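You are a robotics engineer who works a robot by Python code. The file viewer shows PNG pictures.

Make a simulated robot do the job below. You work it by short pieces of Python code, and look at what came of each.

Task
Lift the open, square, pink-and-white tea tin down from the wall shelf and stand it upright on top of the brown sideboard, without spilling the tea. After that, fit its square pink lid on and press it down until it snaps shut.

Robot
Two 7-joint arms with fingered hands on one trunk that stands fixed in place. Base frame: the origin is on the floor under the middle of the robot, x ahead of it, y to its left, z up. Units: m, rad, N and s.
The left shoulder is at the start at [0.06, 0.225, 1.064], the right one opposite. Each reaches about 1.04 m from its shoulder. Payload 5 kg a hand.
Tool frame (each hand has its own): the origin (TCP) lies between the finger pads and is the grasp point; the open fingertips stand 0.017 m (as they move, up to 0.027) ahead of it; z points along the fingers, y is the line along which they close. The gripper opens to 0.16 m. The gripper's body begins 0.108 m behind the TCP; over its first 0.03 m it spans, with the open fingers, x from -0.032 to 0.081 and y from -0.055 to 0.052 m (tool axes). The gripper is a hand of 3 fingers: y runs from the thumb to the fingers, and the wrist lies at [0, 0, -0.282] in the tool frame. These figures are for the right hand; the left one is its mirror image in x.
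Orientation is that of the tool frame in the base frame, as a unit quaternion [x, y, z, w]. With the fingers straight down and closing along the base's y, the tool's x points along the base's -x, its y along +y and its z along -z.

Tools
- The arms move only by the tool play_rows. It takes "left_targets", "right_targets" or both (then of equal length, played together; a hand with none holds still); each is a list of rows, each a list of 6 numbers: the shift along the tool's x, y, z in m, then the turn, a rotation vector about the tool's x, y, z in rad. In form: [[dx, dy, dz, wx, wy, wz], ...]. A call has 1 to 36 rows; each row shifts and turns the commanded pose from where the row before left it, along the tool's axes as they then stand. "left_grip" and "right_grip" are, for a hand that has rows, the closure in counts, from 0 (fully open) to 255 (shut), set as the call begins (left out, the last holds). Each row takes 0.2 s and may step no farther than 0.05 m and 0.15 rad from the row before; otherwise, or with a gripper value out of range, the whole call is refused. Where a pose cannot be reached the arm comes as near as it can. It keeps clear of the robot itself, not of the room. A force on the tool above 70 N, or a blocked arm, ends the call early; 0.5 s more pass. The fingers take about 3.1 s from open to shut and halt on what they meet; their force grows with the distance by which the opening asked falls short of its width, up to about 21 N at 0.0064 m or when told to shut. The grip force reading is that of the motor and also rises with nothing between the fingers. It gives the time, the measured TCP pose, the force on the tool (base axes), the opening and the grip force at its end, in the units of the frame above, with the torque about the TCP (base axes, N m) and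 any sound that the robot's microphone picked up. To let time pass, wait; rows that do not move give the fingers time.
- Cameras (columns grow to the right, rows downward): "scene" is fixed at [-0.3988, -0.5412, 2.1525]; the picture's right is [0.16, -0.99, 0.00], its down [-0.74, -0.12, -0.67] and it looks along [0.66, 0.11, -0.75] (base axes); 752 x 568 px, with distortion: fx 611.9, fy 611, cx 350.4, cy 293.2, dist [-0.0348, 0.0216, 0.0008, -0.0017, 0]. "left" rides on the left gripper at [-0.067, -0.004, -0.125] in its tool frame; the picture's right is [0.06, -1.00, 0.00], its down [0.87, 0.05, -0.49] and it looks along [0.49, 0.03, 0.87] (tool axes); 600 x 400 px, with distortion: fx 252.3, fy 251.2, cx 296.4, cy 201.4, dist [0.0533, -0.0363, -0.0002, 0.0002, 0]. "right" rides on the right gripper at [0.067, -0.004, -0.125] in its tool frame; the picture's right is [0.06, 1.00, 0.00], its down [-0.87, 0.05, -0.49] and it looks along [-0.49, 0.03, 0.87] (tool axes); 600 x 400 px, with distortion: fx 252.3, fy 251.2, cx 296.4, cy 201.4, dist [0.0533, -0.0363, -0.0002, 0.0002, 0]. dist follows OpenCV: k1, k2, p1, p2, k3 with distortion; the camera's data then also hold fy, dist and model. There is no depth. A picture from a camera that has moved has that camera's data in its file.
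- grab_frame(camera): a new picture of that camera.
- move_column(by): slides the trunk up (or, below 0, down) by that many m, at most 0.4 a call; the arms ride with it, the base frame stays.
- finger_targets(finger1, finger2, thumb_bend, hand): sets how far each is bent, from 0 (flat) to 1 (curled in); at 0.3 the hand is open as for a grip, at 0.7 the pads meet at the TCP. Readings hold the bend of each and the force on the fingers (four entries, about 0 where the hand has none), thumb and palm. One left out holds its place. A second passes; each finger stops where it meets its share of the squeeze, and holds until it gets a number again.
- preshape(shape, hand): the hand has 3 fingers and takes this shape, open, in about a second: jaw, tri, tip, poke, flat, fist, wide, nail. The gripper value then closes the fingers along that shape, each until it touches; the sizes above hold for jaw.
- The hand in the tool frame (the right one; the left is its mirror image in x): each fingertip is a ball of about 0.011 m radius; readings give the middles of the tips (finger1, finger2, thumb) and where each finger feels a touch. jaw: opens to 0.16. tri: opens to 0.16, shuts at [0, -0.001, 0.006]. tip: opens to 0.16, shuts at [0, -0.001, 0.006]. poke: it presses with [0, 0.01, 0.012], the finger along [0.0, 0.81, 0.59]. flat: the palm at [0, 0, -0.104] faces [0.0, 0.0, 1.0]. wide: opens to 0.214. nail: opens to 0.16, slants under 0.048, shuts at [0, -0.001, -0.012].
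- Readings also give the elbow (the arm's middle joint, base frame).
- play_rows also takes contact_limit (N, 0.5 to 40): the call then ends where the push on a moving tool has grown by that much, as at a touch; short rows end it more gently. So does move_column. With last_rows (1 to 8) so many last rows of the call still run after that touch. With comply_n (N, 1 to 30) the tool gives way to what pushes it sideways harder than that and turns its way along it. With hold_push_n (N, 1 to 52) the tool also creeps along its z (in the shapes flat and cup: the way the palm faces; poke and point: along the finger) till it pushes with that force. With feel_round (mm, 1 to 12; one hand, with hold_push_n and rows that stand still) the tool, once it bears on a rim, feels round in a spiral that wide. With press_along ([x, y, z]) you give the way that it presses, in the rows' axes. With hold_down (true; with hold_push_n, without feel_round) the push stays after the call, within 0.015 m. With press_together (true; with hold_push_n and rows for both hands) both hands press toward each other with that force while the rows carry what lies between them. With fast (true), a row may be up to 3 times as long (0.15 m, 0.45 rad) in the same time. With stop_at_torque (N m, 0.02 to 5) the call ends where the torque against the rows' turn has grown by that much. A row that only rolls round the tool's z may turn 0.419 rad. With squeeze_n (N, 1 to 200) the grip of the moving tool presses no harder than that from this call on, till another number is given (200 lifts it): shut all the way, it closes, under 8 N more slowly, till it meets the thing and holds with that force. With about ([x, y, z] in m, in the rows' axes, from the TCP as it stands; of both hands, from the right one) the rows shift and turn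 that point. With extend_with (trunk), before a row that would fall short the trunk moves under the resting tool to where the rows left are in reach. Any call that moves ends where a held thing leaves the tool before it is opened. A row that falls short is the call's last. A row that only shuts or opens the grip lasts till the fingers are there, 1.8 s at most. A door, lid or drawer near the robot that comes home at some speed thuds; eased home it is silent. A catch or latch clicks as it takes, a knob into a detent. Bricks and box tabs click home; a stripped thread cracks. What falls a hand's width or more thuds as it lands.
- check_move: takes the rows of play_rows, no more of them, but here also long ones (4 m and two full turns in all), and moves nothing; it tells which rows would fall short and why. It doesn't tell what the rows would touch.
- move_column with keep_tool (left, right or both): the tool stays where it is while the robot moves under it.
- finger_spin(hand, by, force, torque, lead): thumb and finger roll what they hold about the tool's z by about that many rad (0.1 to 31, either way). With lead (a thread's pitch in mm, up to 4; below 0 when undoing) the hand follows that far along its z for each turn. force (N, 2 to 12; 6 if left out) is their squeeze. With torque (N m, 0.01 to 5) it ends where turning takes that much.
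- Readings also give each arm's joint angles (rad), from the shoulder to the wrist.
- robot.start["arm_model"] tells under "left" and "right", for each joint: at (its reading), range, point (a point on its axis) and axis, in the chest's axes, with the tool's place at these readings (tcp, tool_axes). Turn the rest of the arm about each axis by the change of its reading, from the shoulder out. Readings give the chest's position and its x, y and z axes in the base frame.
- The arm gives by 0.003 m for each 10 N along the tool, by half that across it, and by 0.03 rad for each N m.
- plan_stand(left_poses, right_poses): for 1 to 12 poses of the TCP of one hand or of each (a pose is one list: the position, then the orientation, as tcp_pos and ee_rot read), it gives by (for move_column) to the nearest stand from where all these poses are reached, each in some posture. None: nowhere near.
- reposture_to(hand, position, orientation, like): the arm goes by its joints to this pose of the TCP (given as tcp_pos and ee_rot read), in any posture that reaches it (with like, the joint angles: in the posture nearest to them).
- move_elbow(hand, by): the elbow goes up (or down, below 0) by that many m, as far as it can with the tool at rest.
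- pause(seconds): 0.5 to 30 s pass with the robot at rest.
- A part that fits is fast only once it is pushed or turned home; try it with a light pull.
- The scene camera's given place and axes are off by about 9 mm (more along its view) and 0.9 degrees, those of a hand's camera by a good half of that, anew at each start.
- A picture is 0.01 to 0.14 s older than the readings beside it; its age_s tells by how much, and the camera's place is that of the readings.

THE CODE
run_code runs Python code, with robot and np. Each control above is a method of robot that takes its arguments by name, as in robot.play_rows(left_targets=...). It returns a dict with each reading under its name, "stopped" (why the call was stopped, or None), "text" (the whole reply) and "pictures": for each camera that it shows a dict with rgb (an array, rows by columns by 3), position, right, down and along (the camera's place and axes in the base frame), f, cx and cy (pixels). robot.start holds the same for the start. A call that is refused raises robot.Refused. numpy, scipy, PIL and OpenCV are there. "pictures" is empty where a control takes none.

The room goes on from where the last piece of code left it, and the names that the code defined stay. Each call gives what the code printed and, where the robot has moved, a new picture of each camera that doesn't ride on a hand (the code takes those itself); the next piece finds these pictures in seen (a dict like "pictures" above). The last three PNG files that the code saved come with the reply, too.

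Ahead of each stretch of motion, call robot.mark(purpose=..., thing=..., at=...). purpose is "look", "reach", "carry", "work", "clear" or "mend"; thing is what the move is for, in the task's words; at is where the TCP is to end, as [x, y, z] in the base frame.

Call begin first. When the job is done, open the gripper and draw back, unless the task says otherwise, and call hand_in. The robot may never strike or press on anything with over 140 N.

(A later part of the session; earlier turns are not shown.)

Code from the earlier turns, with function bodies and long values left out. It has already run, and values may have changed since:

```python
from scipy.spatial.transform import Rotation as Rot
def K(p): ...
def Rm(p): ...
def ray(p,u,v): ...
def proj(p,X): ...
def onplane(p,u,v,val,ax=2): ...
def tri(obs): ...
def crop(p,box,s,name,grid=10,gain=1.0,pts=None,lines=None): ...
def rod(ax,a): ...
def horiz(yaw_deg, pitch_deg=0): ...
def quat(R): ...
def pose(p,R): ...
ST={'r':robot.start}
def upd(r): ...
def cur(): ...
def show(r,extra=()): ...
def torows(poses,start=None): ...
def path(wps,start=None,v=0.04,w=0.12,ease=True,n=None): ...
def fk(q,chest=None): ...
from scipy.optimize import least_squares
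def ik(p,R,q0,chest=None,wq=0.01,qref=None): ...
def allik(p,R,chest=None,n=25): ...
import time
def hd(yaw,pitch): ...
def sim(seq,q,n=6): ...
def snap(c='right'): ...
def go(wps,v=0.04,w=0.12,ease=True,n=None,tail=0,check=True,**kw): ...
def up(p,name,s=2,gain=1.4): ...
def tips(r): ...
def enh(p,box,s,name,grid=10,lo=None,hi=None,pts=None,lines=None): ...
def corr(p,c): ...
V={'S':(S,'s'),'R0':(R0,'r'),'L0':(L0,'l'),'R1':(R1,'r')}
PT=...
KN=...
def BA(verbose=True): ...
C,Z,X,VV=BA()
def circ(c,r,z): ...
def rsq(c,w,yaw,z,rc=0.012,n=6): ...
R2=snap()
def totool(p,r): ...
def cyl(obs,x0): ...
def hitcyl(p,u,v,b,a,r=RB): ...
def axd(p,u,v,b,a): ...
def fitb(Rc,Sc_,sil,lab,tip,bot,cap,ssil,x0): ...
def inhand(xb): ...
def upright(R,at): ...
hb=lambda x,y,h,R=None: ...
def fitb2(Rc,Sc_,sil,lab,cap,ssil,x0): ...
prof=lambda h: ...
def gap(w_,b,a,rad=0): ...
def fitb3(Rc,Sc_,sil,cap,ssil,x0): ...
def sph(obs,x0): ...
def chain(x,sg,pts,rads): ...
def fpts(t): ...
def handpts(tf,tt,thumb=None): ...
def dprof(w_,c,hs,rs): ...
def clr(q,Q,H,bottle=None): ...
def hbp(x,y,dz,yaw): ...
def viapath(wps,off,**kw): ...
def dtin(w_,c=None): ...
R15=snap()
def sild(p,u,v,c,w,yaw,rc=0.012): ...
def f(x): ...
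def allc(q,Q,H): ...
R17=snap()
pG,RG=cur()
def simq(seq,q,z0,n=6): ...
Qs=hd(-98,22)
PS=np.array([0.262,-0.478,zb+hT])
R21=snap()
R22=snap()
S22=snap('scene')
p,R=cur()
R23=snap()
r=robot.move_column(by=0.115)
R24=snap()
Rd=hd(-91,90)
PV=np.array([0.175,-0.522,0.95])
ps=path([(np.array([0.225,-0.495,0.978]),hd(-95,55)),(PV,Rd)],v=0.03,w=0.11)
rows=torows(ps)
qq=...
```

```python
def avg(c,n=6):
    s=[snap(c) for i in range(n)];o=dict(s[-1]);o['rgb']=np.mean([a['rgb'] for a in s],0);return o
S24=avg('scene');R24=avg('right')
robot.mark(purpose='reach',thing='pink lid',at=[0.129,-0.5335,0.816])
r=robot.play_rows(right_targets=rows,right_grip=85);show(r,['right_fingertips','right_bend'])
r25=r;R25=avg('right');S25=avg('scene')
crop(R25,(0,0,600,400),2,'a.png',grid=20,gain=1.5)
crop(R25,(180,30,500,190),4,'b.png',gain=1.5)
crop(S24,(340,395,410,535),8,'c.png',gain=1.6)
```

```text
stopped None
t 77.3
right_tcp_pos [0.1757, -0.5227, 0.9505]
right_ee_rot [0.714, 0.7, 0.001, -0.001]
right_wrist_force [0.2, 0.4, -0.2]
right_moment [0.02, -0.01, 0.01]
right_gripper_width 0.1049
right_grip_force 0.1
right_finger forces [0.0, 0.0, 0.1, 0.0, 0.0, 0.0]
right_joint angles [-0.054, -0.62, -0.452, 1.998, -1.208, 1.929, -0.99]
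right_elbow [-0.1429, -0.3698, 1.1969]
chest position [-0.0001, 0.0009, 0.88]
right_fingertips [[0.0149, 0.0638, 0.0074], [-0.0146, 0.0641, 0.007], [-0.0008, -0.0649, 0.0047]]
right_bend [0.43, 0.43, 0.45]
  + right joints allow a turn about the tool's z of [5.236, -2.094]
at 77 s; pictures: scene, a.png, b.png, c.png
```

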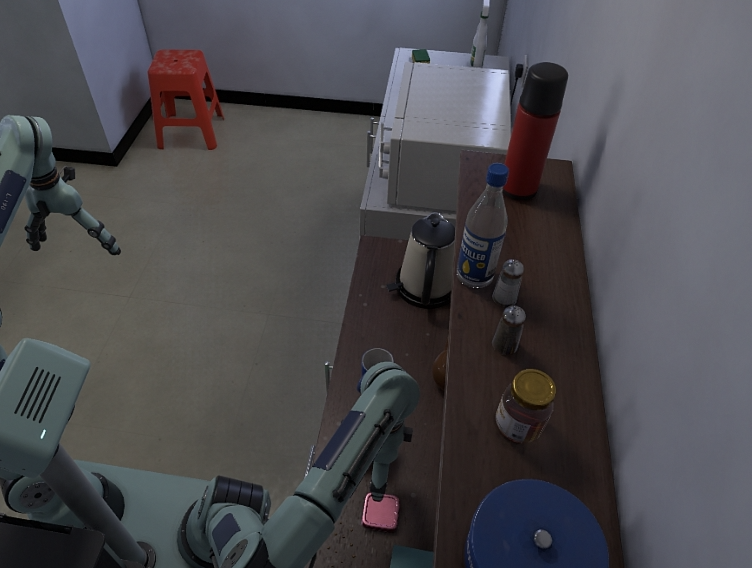

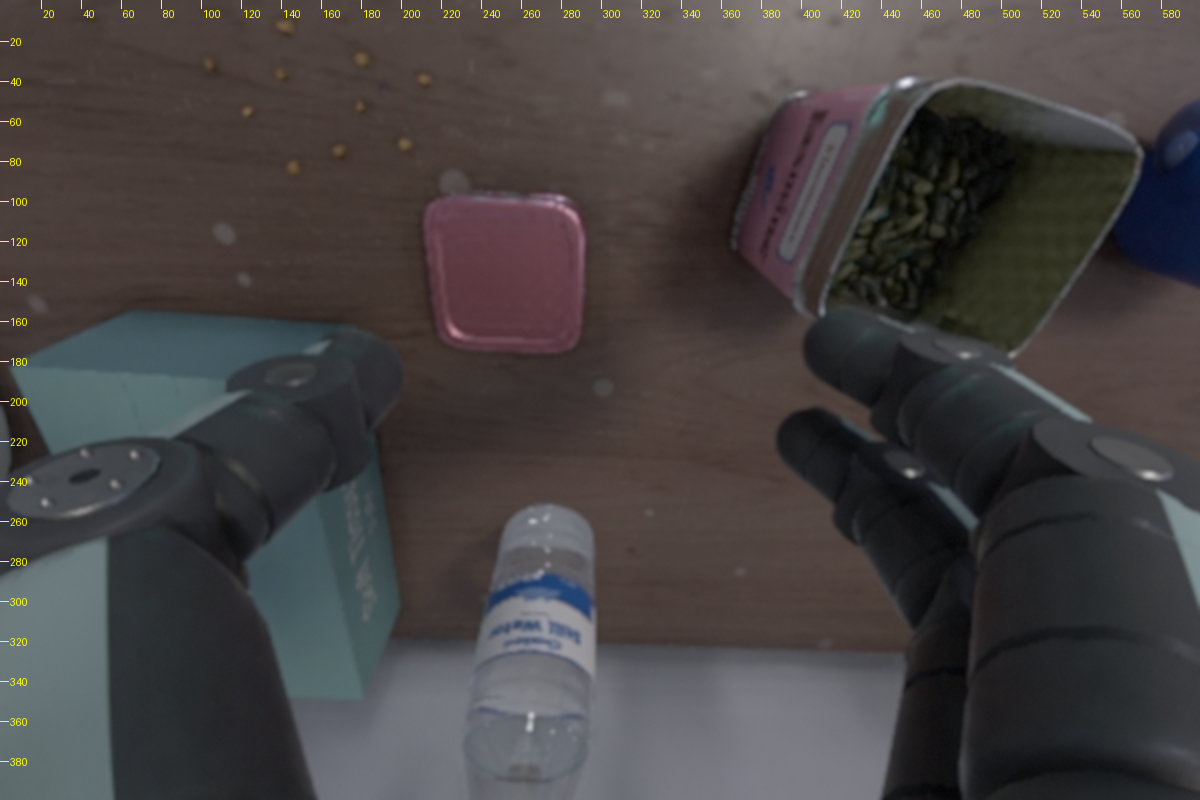

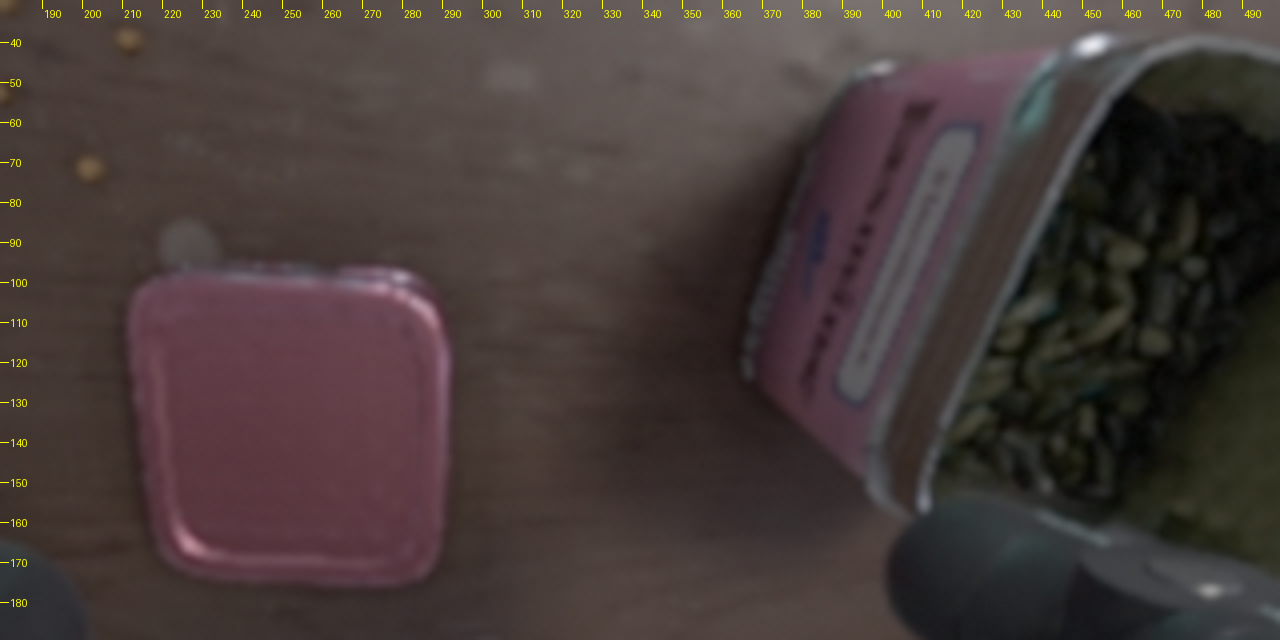

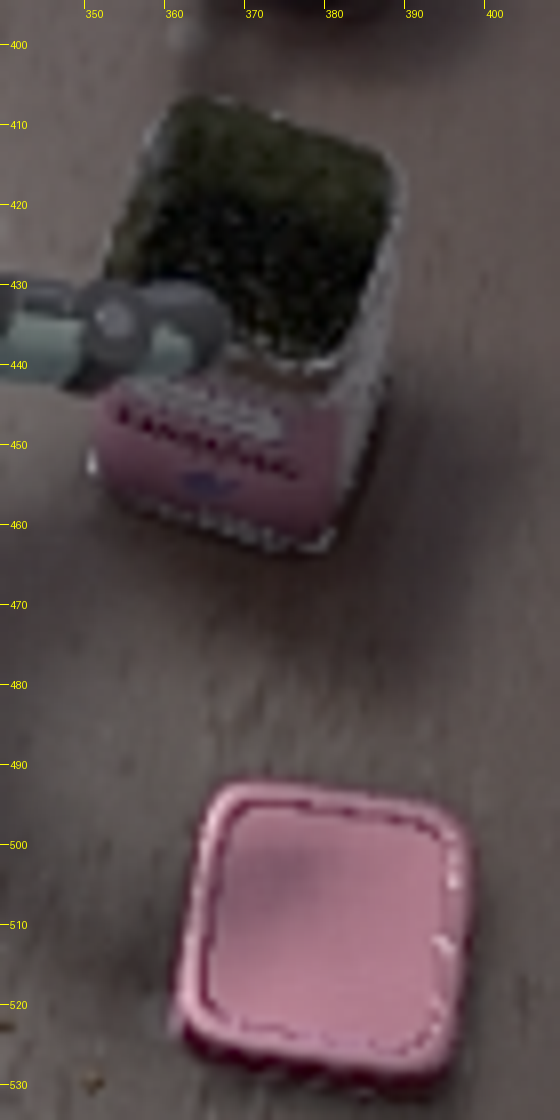

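```python
crop(R25,(385,25,585,195),6,'a.png',gain=1.6)
crop(R23,(40,65,220,140),7,'b.png',gain=1.6)
crop(R24,(265,0,470,115),6,'c.png',gain=1.6)
```

```text
at 77 s; pictures: a.png, b.png, c.png
```

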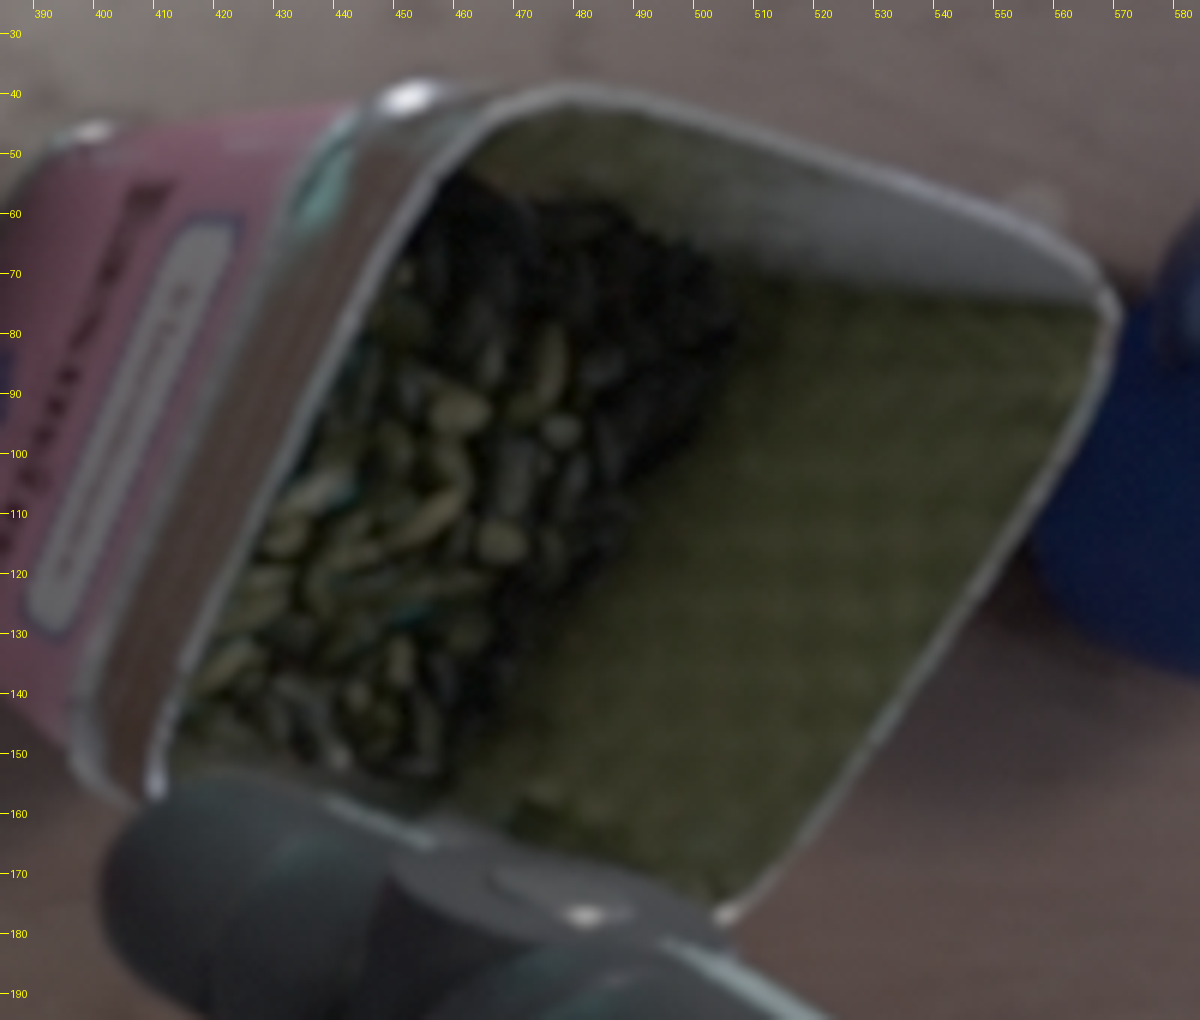

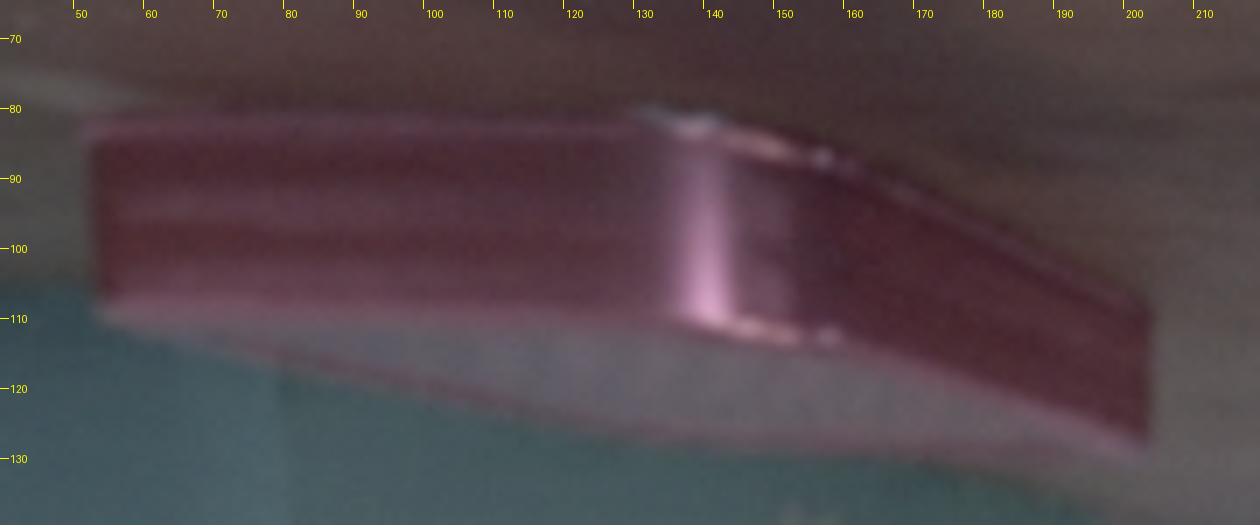

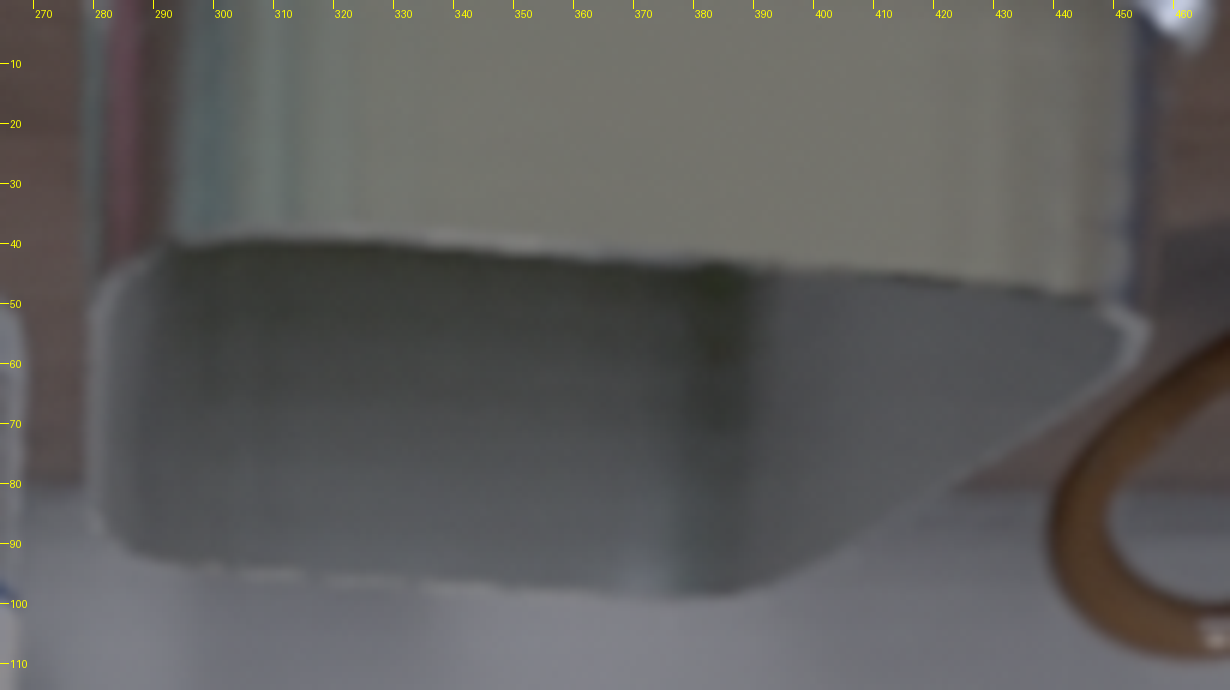

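```python
def sdpoly(poly,pts):
    a=poly[:-1];b=poly[1:];d=b-a;L2=(d*d).sum(1)+1e-12;o=[]
    for p in np.atleast_2d(pts):
        t=np.clip(((p-a)*d).sum(1)/L2,0,1);e=p-(a+t[:,None]*d);D=np.hypot(*e.T);i=D.argmin()
        o.append(D[i]*np.sign(d[i,0]*e[i,1]-d[i,1]*e[i,0]))
    return np.array(o)
V.update({'R22':(R22,'r'),'R23':(R23,'r'),'R24':(R24,'r'),'R25':(R25,'r'),'R21':(R21,'r'),'R15':(R15,'r'),'R2':(R2,'r'),'R17':(R17,'r')})
PT['g'][1]['R25']=(301,193)
PT['h'][1]['R25']=(557,60)
PT['k'][1]['R25']=None;del PT['k'][1]['R25']
PT['sp']=('sb',{'R25':(226.3,90.5),'S':(360.3,521.5)})
PT['cr1']=(None,{'R25':(211.3,39),'S':(340.2,522.7)})
PT['cr2']=(None,{'R25':(201.7,71.3),'S':(351.2,529.9)})
PT['cr3']=(None,{'R25':(168.7,74.7),'S':(351.1,544.6)})
PT['cr4']=(None,{'R25':(146,83),'S':(353.4,555.9)})
PT['cr5']=(None,{'R25':(179.8,52),'S':(343.3,537)})
PT['wcap']=(None,{'R21':(169,202.5),'R23':(241,276),'R24':(246,202.5)})
PT['tb1']=(None,{'R21':(120.5,105.5),'R23':(197.5,177),'R24':(197,113),'R25':(180,348.5)})
PT.pop('lid',None)
CUR={ # (object, curve, view): points
('rim','top','R25'):[(449,65.5),(440,81),(430,103),(420,123),(414,137),(495,42.5),(515,48.5),(535,55),(552,61),(562,100),(550,119),(538,137),(524,158),(465,45),(478,40),(566,70),(570,78),(410,152),(510,173.5)],
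('rim','top','R24'):[(320,38),(350,40),(380,42.5),(420,45),(279.5,60),(279.5,80),(300,94),(340,96.5),(375,99),(440,69.5),(425,79.5),(410,88.5),(454,55)],
('lid','top','R25'):[(211.5,115),(216.5,160),(235,174.5),(278,176),(291.8,125),(290,160),(235,97.5),(270,99.5)],
('lid','top','R23'):[(70,108.5),(120,110),(170,116),(190,123),(90,119),(110,124),(150,129.5),(175,130.5)],
('lid','bot','R23'):[(80,80.5),(120,80),(170,91),(190,101)],
('lid','top','S'):[(364,502),(361.7,516),(375,492.3),(388,494),(398.5,505),(396.5,520),(372,526.3),(386,528.3)],
}
def BA2(extra=None,verbose=True):
    names=list(PT);vs=[k for k in V if V[k][1]=='r']
    VV0={k:corr(p,C[c]) for k,(p,c) in V.items()}
    X0=[tri([(VV0[v],*uv) for v,uv in PT[n][1].items()])[0] for n in names]
    nv=len(vs)
    def unpack(x):
        Cc={'s':x[0:6],'r':x[6:12],'l':x[12:18]};ob=x[20:32];dv=x[32:32+6*nv].reshape(-1,6)
        VV={k:corr(p,Cc[c]+(dv[vs.index(k)] if c=='r' else 0)) for k,(p,c) in V.items()}
        return Cc,{'sb':x[18],'sh':x[19]},ob,dv,x[32+6*nv:].reshape(-1,3),VV
    def curves(ob,Z):
        return {('rim','top'):rsq(ob[0:2],ob[2],ob[3],Z['sb']+ob[4],ob[5],8),('lid','top'):rsq(ob[6:8],ob[8],ob[9],Z['sb']+ob[10],ob[11],8),('lid','bot'):rsq(ob[6:8],ob[8]+0.001,ob[9],Z['sb'],ob[11],8)}
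    def dense(c): return np.concatenate([np.linspace(c[i],c[i+1],5 if np.linalg.norm(c[i+1]-c[i])>.02 else 2)[:-1] for i in range(len(c)-1)]+[c[-1:]])
    def res(x,dbg=False):
        Cc,Z,ob,dv,Xs,VV=unpack(x);o=[]
        for n,Xi in zip(names,Xs):
            for v,uv in PT[n][1].items(): o+=list((proj(VV[v],Xi)[0]-uv)/(0.6 if v in('S','R0','L0','R1') else 0.8))
            if PT[n][0]: o.append((Xi[2]-Z[PT[n][0]])/0.0005)
        for v,Xk,uv,s in KN: o+=list((proj(VV[v],Xk)[0]-uv)/s)
        cv={k:dense(c) for k,c in curves(ob,Z).items()}
        for (a,b,v),pts in CUR.items():
            e=sdpoly(proj(VV[v],cv[(a,b)]),np.array(pts,float));o+=list(e/(0.5 if v=='S' else 0.8))
            if dbg: print(a,b,v,e.round(1))
        o+=list(Cc['s']/[.012,.012,.012,.007,.007,.012])+list(Cc['r']/[.007,.007,.007,.004,.004,.006])+list(Cc['l']/[.007,.007,.007,.004,.004,.006])
        o+=list((dv/[.002,.002,.002,.0006,.0006,.0006]).ravel())
        o+=[(ob[11]-.012)/.002,(Z['sh']-Z['sb']-(pG[2]-0.8630))/.001]
        if extra: o+=list(extra(Cc,Z,ob,VV))
        return np.array(o)
    x0=np.r_[C['s'],C['r'],C['l'],0.7975,1.3286,[.285,-.487,.07,-.17,.114,.011,.129,-.5335,.076,0,.02,.012],np.zeros(6*nv),np.ravel(X0)]
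    s=least_squares(res,x0,loss='soft_l1',f_scale=2,x_scale=0.002,max_nfev=12)
    Cc,Z,ob,dv,Xs,VV=unpack(s.x);sd=np.sqrt(np.diag(np.linalg.inv(s.jac.T@s.jac)))
    if verbose:
        res(s.x,True);print(Cc,Z);print('sd r',sd[6:12]);print('rim',ob[:6],np.degrees(ob[3]),'sd',sd[20:26]);print('lid',ob[6:],np.degrees(ob[9]),'sd',sd[26:32])
        for n,Xi in zip(names,Xs):
            e=[(proj(VV[v],Xi)[0]-uv).round(1).tolist() for v,uv in PT[n][1].items()]
            if np.abs(e).max()>1 or n in('wcap','tb1'): print(n,Xi,e)
    return Cc,Z,ob,VV
t0=time.time();C2,Z2,ob,VV2=BA2();print(time.time()-t0)
```

```text
rim top R25 [-1.5  0.1 -0.   0.7  0.2 -0.1 -0.  -0.2 -0.5 -0.1  0.  -0.   0.2  0.3
  0.2 -0.6  1.  -0.8 -0.9]
rim top R24 [-0.3  0.  -0.2  0.4  0.1  0.9 -0.2 -0.5  0.1 -0.   0.5  0.2  0.2]
lid top R25 [-0.7 -0.1  0.2 -0.2  0.4 -0.2  0.4  0.3]
lid top R23 [ 0.1 -0.1  1.2  1.   0.2  0.9  1.2  1.1]
lid bot R23 [-0.5  0.4 -0.2 -0.1]
lid top S [-0.4 -0.1 -0.5 -0.2  0.1 -0.3  0.3  0.2]
{'s': array([ 0.0144, -0.0083, -0.0017, -0.0029,  0.0061,  0.0191]), 'r': array([ 0.005 ,  0.0015, -0.0006, -0.003 , -0.0034,  0.0069]), 'l': array([-0.0012, -0.0019, -0.0042,  0.0019,  0.0001, -0.004 ])} {'sb': np.float64(0.797688710812552), 'sh': np.float64(1.328335802428099)}
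sd r [0.0024 0.0028 0.0022 0.0013 0.001  0.0011]
rim [ 0.2817 -0.4849  0.0724 -0.1708  0.1138  0.0149] -9.78420418453442 sd [0.0012 0.0009 0.0007 0.0082 0.0009 0.0006]
lid [ 0.129  -0.5305  0.0768 -0.0002  0.0168  0.012 ] -0.012554243590441392 sd [0.0014 0.0009 0.0006 0.0127 0.0004 0.002 ]
h [ 0.3462 -0.4167  0.7944] [[6.6, -2.9], [5.5, -4.4], [-53.2, -46.3]]
wcap [ 0.1539 -0.7077  1.0147] [[0.3, -1.0], [1.1, 0.6], [-1.5, 0.3]]
tb1 [ 0.0331 -0.797   0.8696] [[-0.1, 0.6], [-0.3, 0.0], [0.2, -0.5], [0.2, -0.0]]
23.35360884666443
at 77 s; pictures: none, as the robot has not moved
```

```python
del PT['h'][1]['R25']
C2,Z2,ob,VV2=BA2()
zb=float(Z2['sb'])
Rl=hd(-90+np.degrees(ob[9]),90)
PL=np.array([ob[6],ob[7],zb+0.0185])
robot.mark(purpose='reach',thing='pink lid',at=PL.tolist())
r=go([(PL+[0.006,0.001,0.10],Rl),(PL+[0,0,0.05],Rl),(PL+[0,0,0.005],Rl)],v=0.025);show(r,['right_fingertips'])
r26=r;R26=avg('right');R26c=corr(R26,C2['r'])
crop(R26,(100,40,500,340),3,'a.png',grid=20,gain=1.5,lines=[proj(R26c,rsq(ob[6:8],ob[8],ob[9],zb+h,0.013)) for h in [0,ob[10]]])
```

```text
rim top R25 [-1.6  0.  -0.1  0.6  0.2 -0.1 -0.1 -0.3 -0.6 -0.   0.1  0.   0.2  0.3
  0.2 -0.5  1.2 -0.7 -0.9]
rim top R24 [-0.2  0.1 -0.2  0.3  0.3  1.  -0.3 -0.6  0.1 -0.1  0.5  0.2  0.1]
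lid top R25 [-0.6  0.   0.4  0.2  0.5 -0.2  0.3  0. ]
lid top R23 [ 0.1 -0.1  1.2  0.9  0.1  0.8  1.1  1.1]
lid bot R23 [-0.5  0.3 -0.3 -0.2]
lid top S [-0.3  0.  -0.5 -0.3 -0.2 -0.6  0.2  0.1]
{'s': array([ 0.0147, -0.0078, -0.0022, -0.0027,  0.0059,  0.0201]), 'r': array([ 0.0047,  0.0022, -0.002 , -0.0024, -0.0031,  0.0064]), 'l': array([-0.0002, -0.0015, -0.0037,  0.0013,  0.001 , -0.0026])} {'sb': np.float64(0.7971352215965384), 'sh': np.float64(1.328167112560477)}
sd r [0.0024 0.0028 0.0021 0.0013 0.001  0.001 ]
rim [ 0.2827 -0.4852  0.0728 -0.1721  0.1146  0.0151] -9.863415846390156 sd [0.0012 0.0009 0.0007 0.0083 0.001  0.0006]
lid [ 0.1292 -0.5303  0.0769 -0.0008  0.0169  0.012 ] -0.04451949627923504 sd [0.0014 0.0009 0.0006 0.0127 0.0004 0.002 ]
wcap [ 0.1534 -0.709   1.0151] [[0.3, -0.8], [1.1, 0.6], [-1.7, 0.2]]
tb1 [ 0.0319 -0.799   0.8689] [[-0.1, 0.6], [-0.4, 0.0], [-0.1, -0.6], [0.4, 0.1]]
stopped None
t 79.4
right_tcp_pos [0.1305, -0.5311, 0.8186]
right_ee_rot [0.708, 0.707, 0.0, -0.001]
right_wrist_force [-0.1, 0.0, 0.0]
right_moment [0.0, 0.01, 0.01]
right_gripper_width 0.1047
right_grip_force 0.1
right_finger forces [0.1, 0.0, 0.0, 0.0, 0.0, 0.0]
right_joint angles [-0.117, -0.757, -0.723, 2.295, -1.281, 1.607, -0.827]
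right_elbow [-0.1917, -0.3823, 1.1548]
chest position [-0.0003, 0.001, 0.8801]
right_fingertips [[0.0149, 0.0638, 0.0074], [-0.0146, 0.0641, 0.007], [-0.0008, -0.0649, 0.0047]]
  + right joints allow a turn about the tool's z of [5.061, -2.094]
at 79 s; pictures: scene, a.png
```

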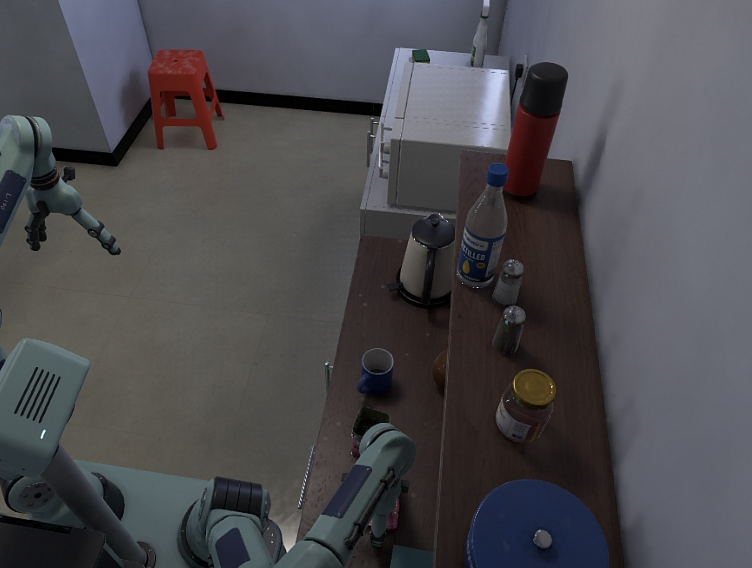

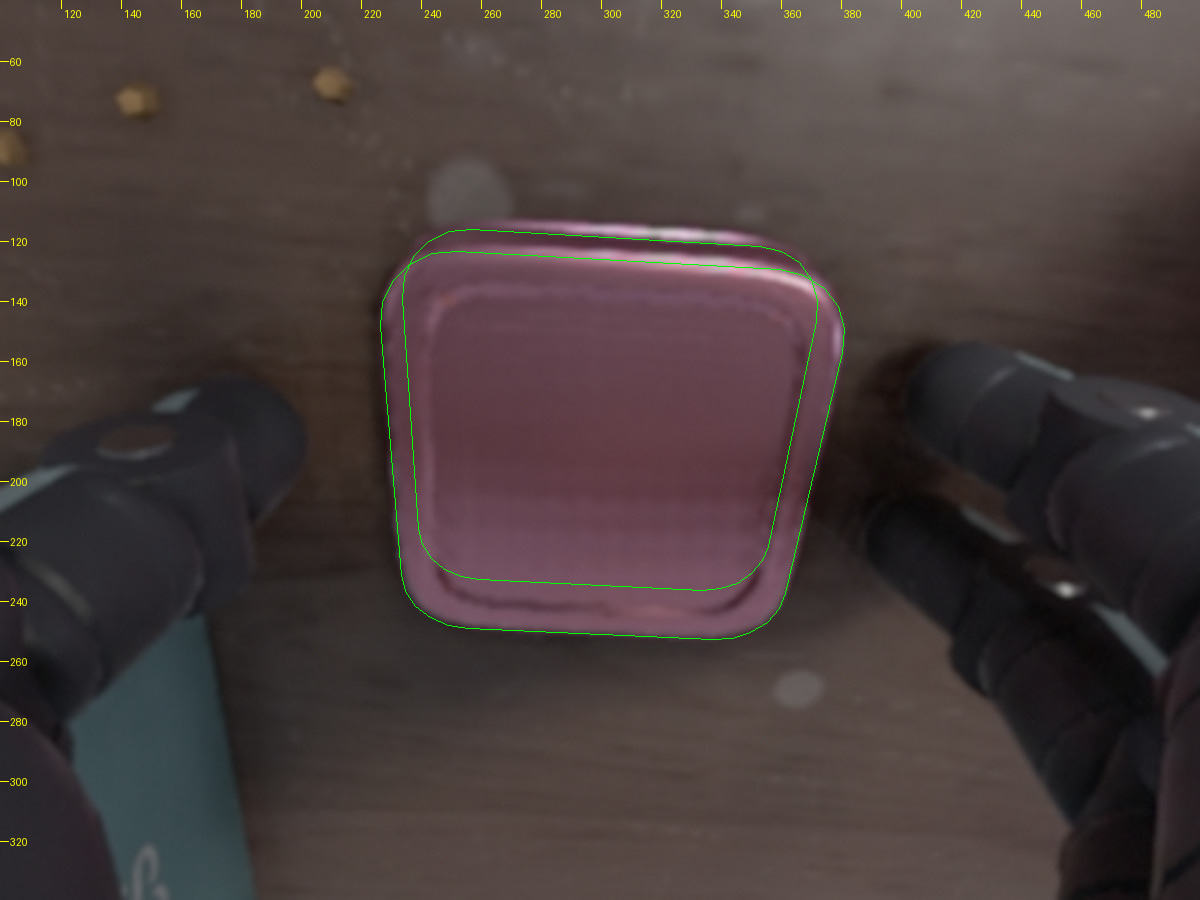

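```python
r=go([(PL,Rl)],n=2,ease=False,contact_limit=3);upd(r);print(r['stopped'],r['right_tcp_pos'],r['right_wrist_force'])
r=robot.play_rows(right_targets=[[0.]*6]*7,right_grip=255,squeeze_n=16);show(r,['right_fingertips'])
r27=r;R27=avg('right');R27c=corr(R27,C2['r'])
crop(R27,(100,40,500,340),3,'a.png',grid=20,gain=1.5,lines=[proj(R27c,rsq(ob[6:8],ob[8],ob[9],zb+h,0.013)) for h in [ob[10]]])
```

```text
stopped in row 2 (right hand): the force on the tool changed by as much as was asked; the commanded pose now lies on the row's line, as far along as the tool got [0.1293, -0.5301, 0.819] [0.2, 0.3, 0.1]
stopped None
t 83.2
right_tcp_pos [0.1295, -0.5301, 0.8191]
right_ee_rot [0.707, 0.707, 0.001, 0.001]
right_wrist_force [-0.1, 0.7, 1.3]
right_moment [0.03, -0.05, 0.0]
right_gripper_width 0.0758
right_grip_force 15.7
right_finger forces [8.0, 8.3, 0.0, 0.0, 15.6, 0.0]
right_joint angles [-0.117, -0.759, -0.721, 2.297, -1.281, 1.606, -0.826]
right_elbow [-0.1895, -0.3817, 1.1527]
chest position [-0.0003, 0.0009, 0.8801]
right_fingertips [[0.0155, 0.0478, 0.0059], [-0.0148, 0.048, 0.0062], [-0.0008, -0.0515, 0.005]]
  + left_mean force [-0.09, -0.17, 0.03]
  + right_mean force [0.35, 0.07, 0.9]
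  + right_touch [[0.0151, 0.0388, 0.0056], [-0.0153, 0.041, 0.0071], [0.0006, -0.0418, 0.0048]]
  + right joints allow a turn about the tool's z of [5.061, -2.094]
at 83 s; pictures: scene, a.png
```

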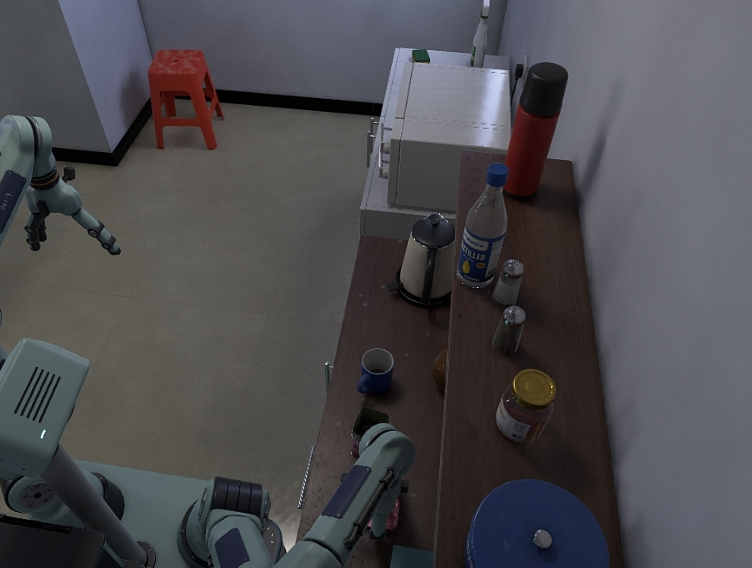

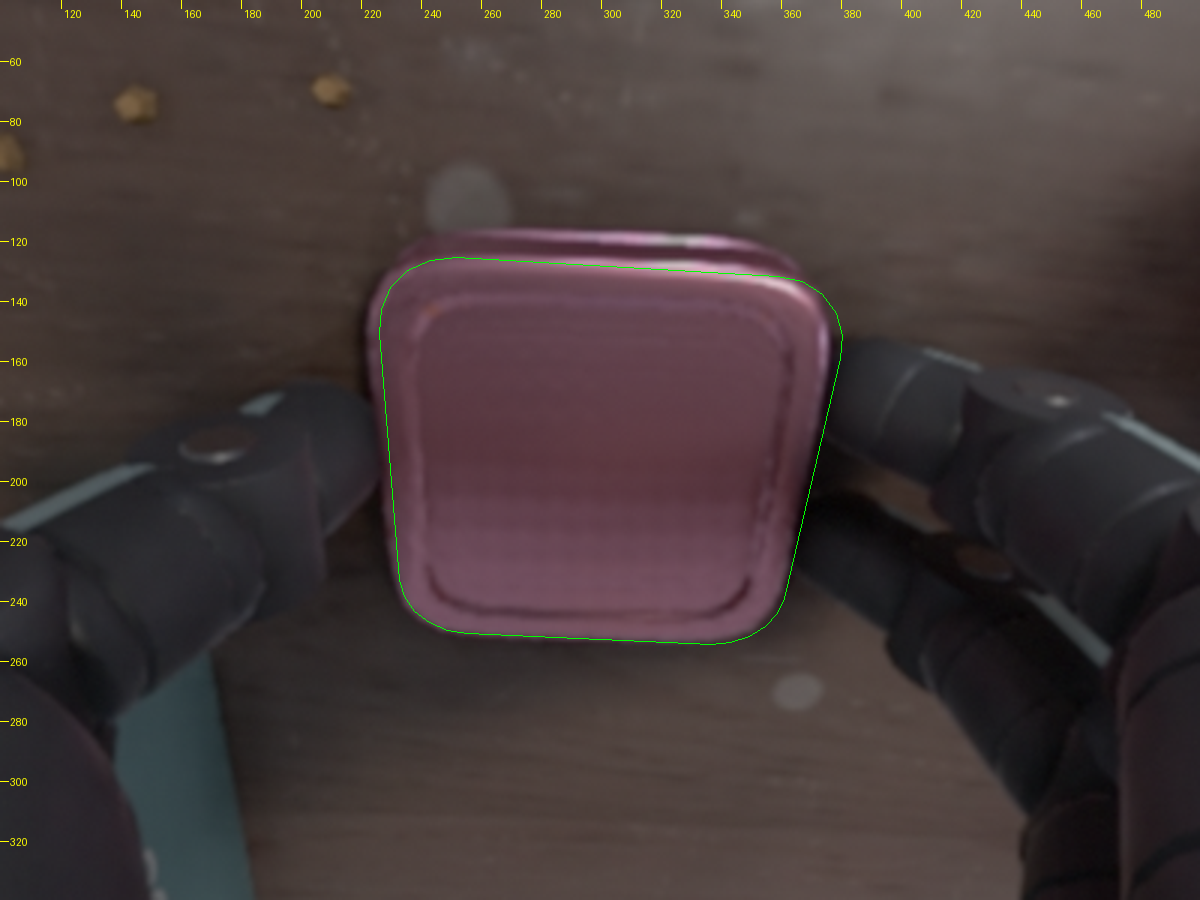

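```python
p,R=cur()
Rt_=hd(-90+np.degrees(ob[3]),90)
PW=np.array([0.270,-0.527,0.957])
robot.mark(purpose='carry',thing='pink lid',at=[0.284,-0.485,0.925])
r=go([(p+[0,0,0.06],Rl),(np.array([0.15,-0.53,0.935]),Rl),(np.array([0.20,-0.53,0.957]),hd(-95,90)),(PW,Rt_)],v=0.025);show(r,['right_fingertips'])
r28=r;R28=avg('right');R28c=corr(R28,C2['r']);S28=avg('scene')
crop(R28,(180,0,480,280),4,'a.png',grid=20,gain=1.5,lines=[proj(R28c,rsq(ob[0:2],ob[2],ob[3],zb+ob[4],ob[5]))])
crop(R28,(180,0,480,280),4,'b.png',grid=10,gain=1.5)
```

```text
stopped None
t 86.1
right_tcp_pos [0.2698, -0.525, 0.9573]
right_ee_rot [0.763, 0.647, -0.004, 0.0]
right_wrist_force [-0.9, 0.0, -0.7]
right_moment [0.04, -0.02, -0.04]
right_gripper_width 0.0757
right_grip_force 15.6
right_finger forces [7.8, 7.7, 0.0, 0.1, 15.5, 0.0]
right_joint angles [-0.122, -0.386, -0.489, 1.864, -1.084, 1.82, -0.747]
right_elbow [-0.0568, -0.389, 1.2302]
chest position [-0.0003, 0.0009, 0.8798]
right_fingertips [[0.0155, 0.0478, 0.0059], [-0.0148, 0.048, 0.0062], [-0.0008, -0.0515, 0.005]]
  + right_touch [[0.0149, 0.0386, 0.0063], [-0.0149, 0.0402, 0.0063], [0.0, -0.0413, 0.0048]]
  + right joints allow a turn about the tool's z of [4.014, -2.269]
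at 86 s; pictures: scene, a.png, b.png
```

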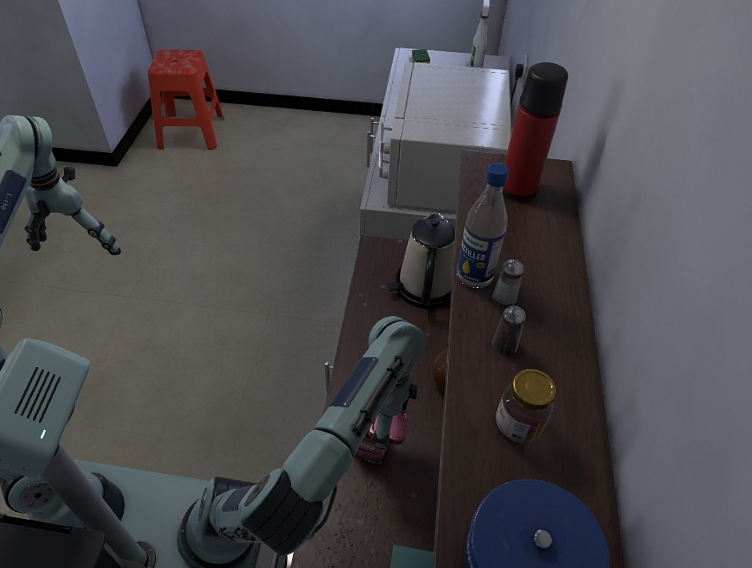

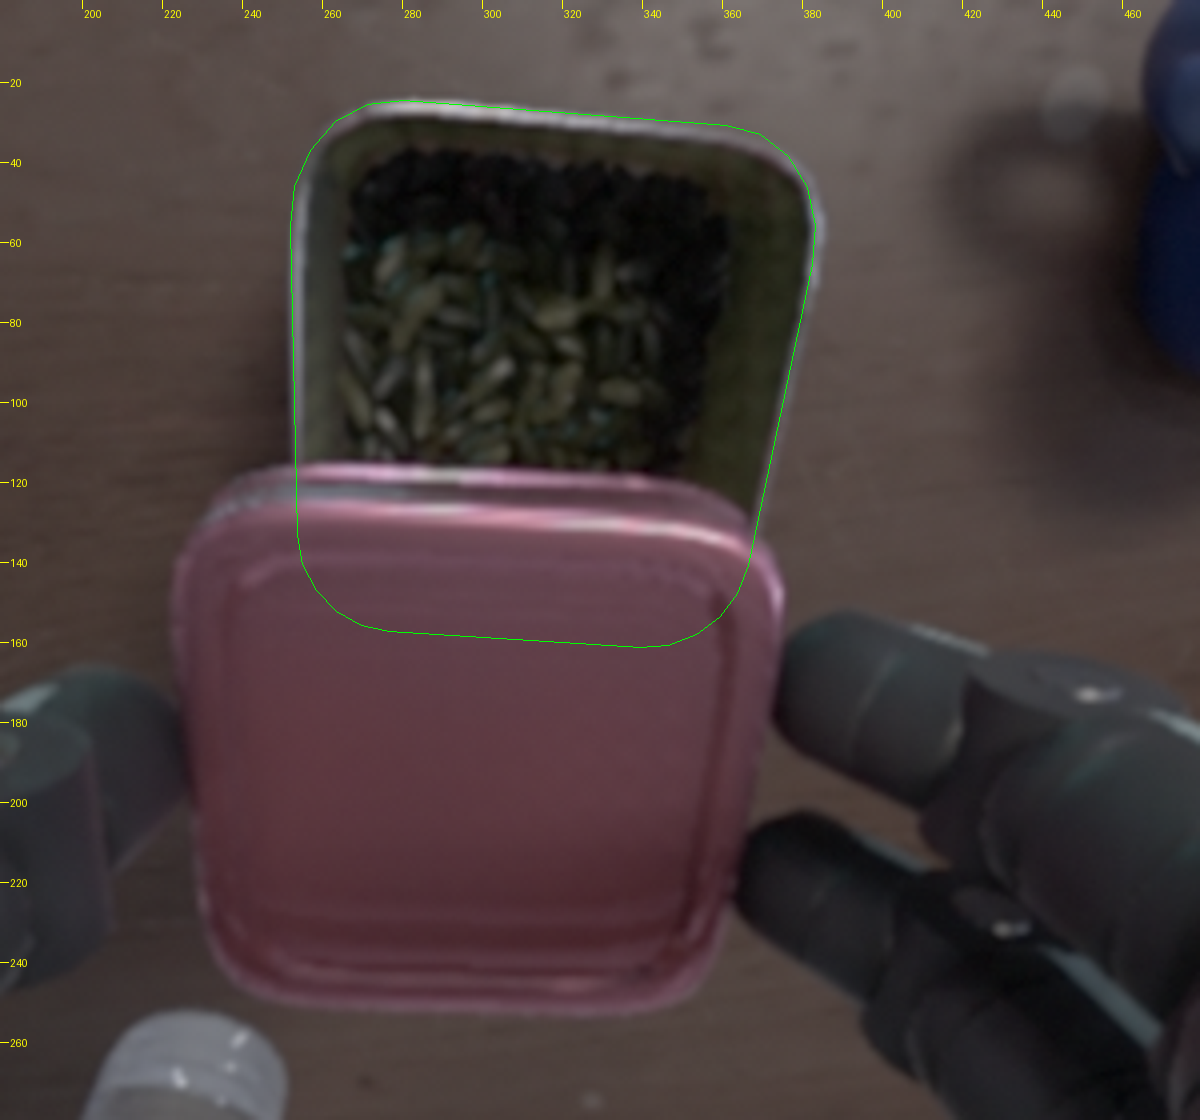

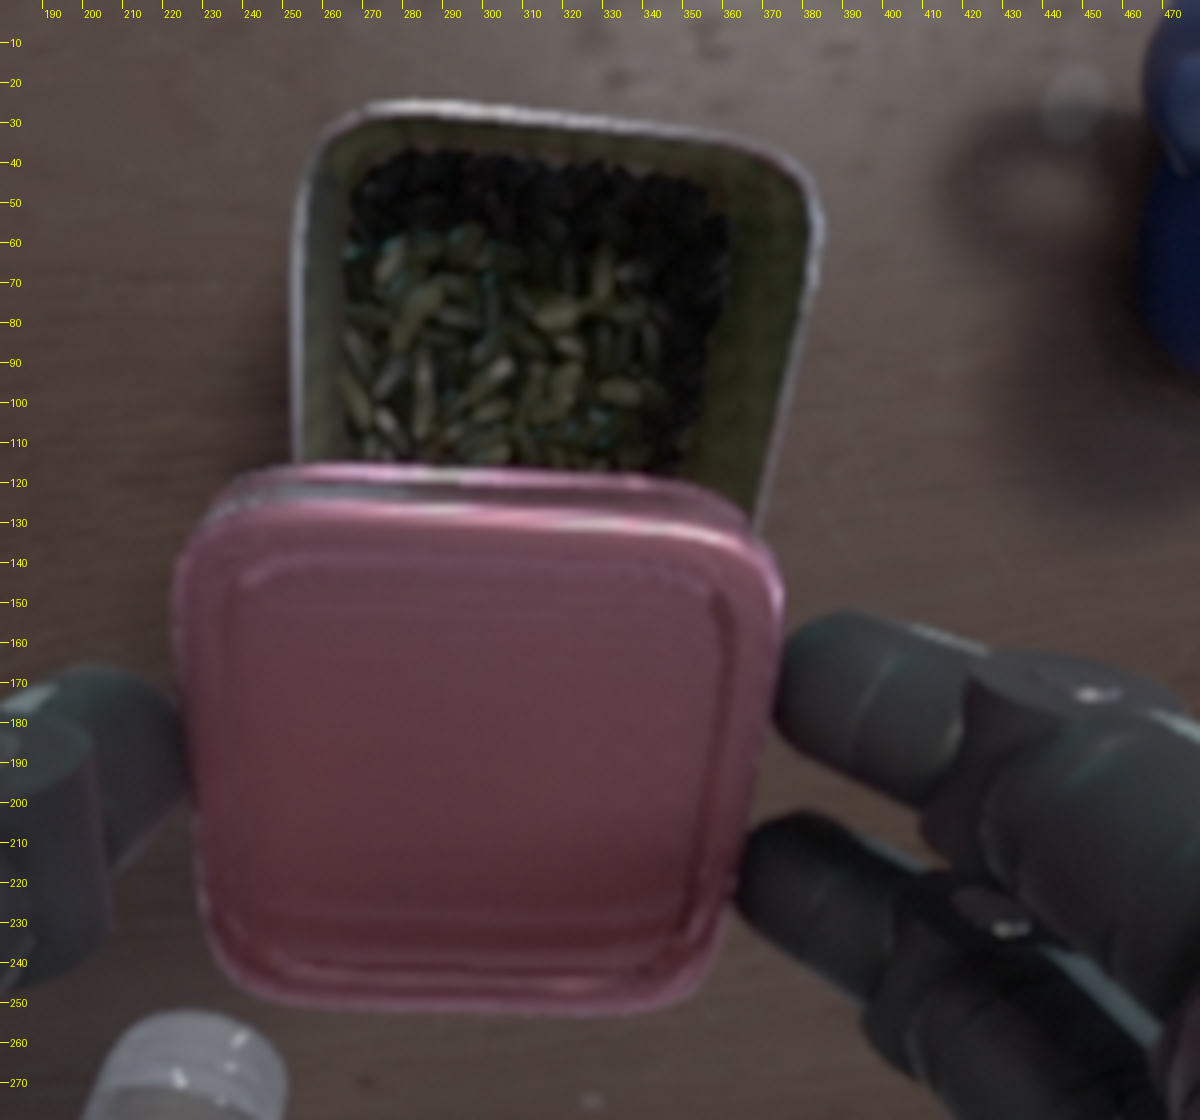

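```python
from scipy.ndimage import map_coordinates, gaussian_filter
def along(poly,step=6):
    d=np.r_[0,np.cumsum(np.hypot(*np.diff(poly,axis=0).T))];s=np.arange(0,d[-1],step)
    f=lambda t:np.c_[np.interp(t%d[-1],d,poly[:,0]),np.interp(t%d[-1],d,poly[:,1])]
    P_=f(s);T=f(s+1.5)-f(s-1.5);T/=np.linalg.norm(T,axis=1)[:,None];N=np.c_[T[:,1],-T[:,0]]
    N*=np.sign(((P_-poly.mean(0))*N).sum(1))[:,None];return P_,N
def find(img,poly,mode,keep,rng=3.5,step=6):
    P_,N=along(poly,step);o=[];t=np.arange(-rng,rng+.01,.1);g=gaussian_filter(img,0.7)
    for p,n in zip(P_,N):
        if not keep(*p): continue
        tg=np.array([-n[1],n[0]])
        pr=np.mean([map_coordinates(g,[p[1]+t*n[1]+k*tg[1],p[0]+t*n[0]+k*tg[0]],order=3) for k in(-1,0,1)],0)
        sc=pr if mode=='ridge' else -np.gradient(pr)
        i=sc.argmax()
        if 3<i<len(t)-4: o.append(p+t[i]*n)
    return np.array(o)
def dense(c): return np.concatenate([np.linspace(c[i],c[i+1],9 if np.linalg.norm(c[i+1]-c[i])>.02 else 2)[:-1] for i in range(len(c)-1)]+[c[-1:]])
rimM=dense(rsq(ob[0:2],ob[2],ob[3],zb+ob[4],ob[5],8))
gray=lambda p:p['rgb'].astype(float).mean(2)
pink=lambda p:(lambda a:a[...,0]+a[...,2]*.5-1.2*a[...,1])(p['rgb'].astype(float))
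e28=find(gray(R28),proj(R28c,rimM),'ridge',lambda u,v:v<110)
e25=find(gray(R25),proj(VV2['R25'],rimM),'ridge',lambda u,v:v<150 or (u>510 and v<168),step=8)
R26c=corr(R26,C2['r'])
lidM=dense(rsq(ob[6:8],ob[8],ob[9],zb+ob[10],0.015,8))
l26=find(pink(R26),proj(R26c,lidM),'edge',lambda u,v:v>145,step=8)
p,R=cur();p27=np.array(r27['right_tcp_pos']);R27_=Rot.from_quat(r27['right_ee_rot']).as_matrix()
lidT=(lidM-[0.002,0,0]-p27)@R27_
l28=find(pink(R28),proj(R28c,p+lidT@R.T),'edge',lambda u,v:v>142,step=6)
l27=find(pink(R27),proj(R27c,lidM-[0.002,0,0]),'edge',lambda u,v:v>142,step=6)
crop(R28,(200,10,420,270),4,'a.png',gain=1.5,pts=np.r_[e28,l28])
crop(R26,(200,100,420,270),4,'b.png',gain=1.5,pts=l26)
V.update({'R26':(R26,'r'),'R28':(R28,'r')})
CUR[('rim','top','R28')]=e28[::2];CUR[('rim','top','R25')]=e25[::2];CUR[('lid','top','R26')]=l26[::2]
PT['g'][1]['R26']=(365.5,269);PT['sp'][1]['R26']=(256,106.5);PT['cr2'][1]['R26']=(210,67.5);PT['cr3'][1]['R26']=(145,73)
PT['j'][1]['R28']=(448.3,25.3);PT['j'][1]['R25']=(557,60)
C3,Z3,ob3,VV3=BA2(extra=lambda Cc,Z,ob,VV:[(Z['sb']-0.7997)/0.0006])
```

```text
rim top R25 [-0.4 -0.5 -1.1 -0.6 -0.2  0.1  0.5  0.3  0.2 -0.1 -1.2 -0.6 -0.3 -0.1
  0.1  0.2 -0.8  0.  -0.1 -0.1 -0.3 -0.2]
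rim top R24 [-0.3  0.1 -0.1  0.4  0.9  1.4 -0.3 -0.5  0.   0.2  0.7  0.3  0.1]
lid top R25 [-0.6  0.2  0.3  0.3  0.5 -0.2  0.5  0.2]
lid top R23 [ 0.1 -0.2  1.1  1.   0.1  0.8  1.1  1. ]
lid bot R23 [-0.4  0.4 -0.2 -0.1]
lid top S [-0.2  0.1 -0.5 -0.3 -0.1 -0.5  0.4  0.3]
rim top R28 [-0.3  0.2  0.6 -0.7 -0.5 -0.3 -0.2 -0.1  0.2  0.4  0.5 -0.   0.6  1.2
 -1.  -0.5 -0.   0.1  0.1  0.2  0.2  0.3  0.4]
lid top R26 [-0.3 -0.2 -0.1 -0.   0.2 -0.1 -0.4  0.  -0.3  0.2  0.1  0.2  0.3 -0.1
 -0.1 -0.3  0.1  0.3  0.3  0.1 -0.3]
{'s': array([ 0.0145, -0.0078, -0.0019, -0.0026,  0.0059,  0.0196]), 'r': array([ 0.0031,  0.0015, -0.0018, -0.0026, -0.0023,  0.0066]), 'l': array([-0.0001, -0.0017, -0.0041,  0.0014,  0.0011, -0.0029])} {'sb': np.float64(0.7981097303178009), 'sh': np.float64(1.3286156103847533)}
sd r [0.0022 0.0025 0.0019 0.0012 0.0008 0.0007]
rim [ 0.283  -0.4856  0.0725 -0.1736  0.1138  0.0146] -9.944533355628097 sd [0.0011 0.0007 0.0004 0.0058 0.0008 0.0005]
lid [ 0.1293 -0.5305  0.0767 -0.0001  0.0168  0.0151] -0.00579691897040035 sd [0.0011 0.0007 0.0004 0.0072 0.0004 0.0007]
j [ 0.4105 -0.4502  0.7981] [[-0.3, -0.0], [0.1, -0.2], [-0.1, -0.2], [0.8, -1.6], [-1.2, 1.5]]
wcap [ 0.154 -0.708  1.015] [[0.3, -0.9], [1.2, 0.6], [-1.9, 0.3]]
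tb1 [ 0.0323 -0.7982  0.8694] [[-0.2, 0.7], [-0.5, -0.0], [-0.3, -0.4], [0.8, 0.1]]
at 86 s; pictures: a.png, b.png
```

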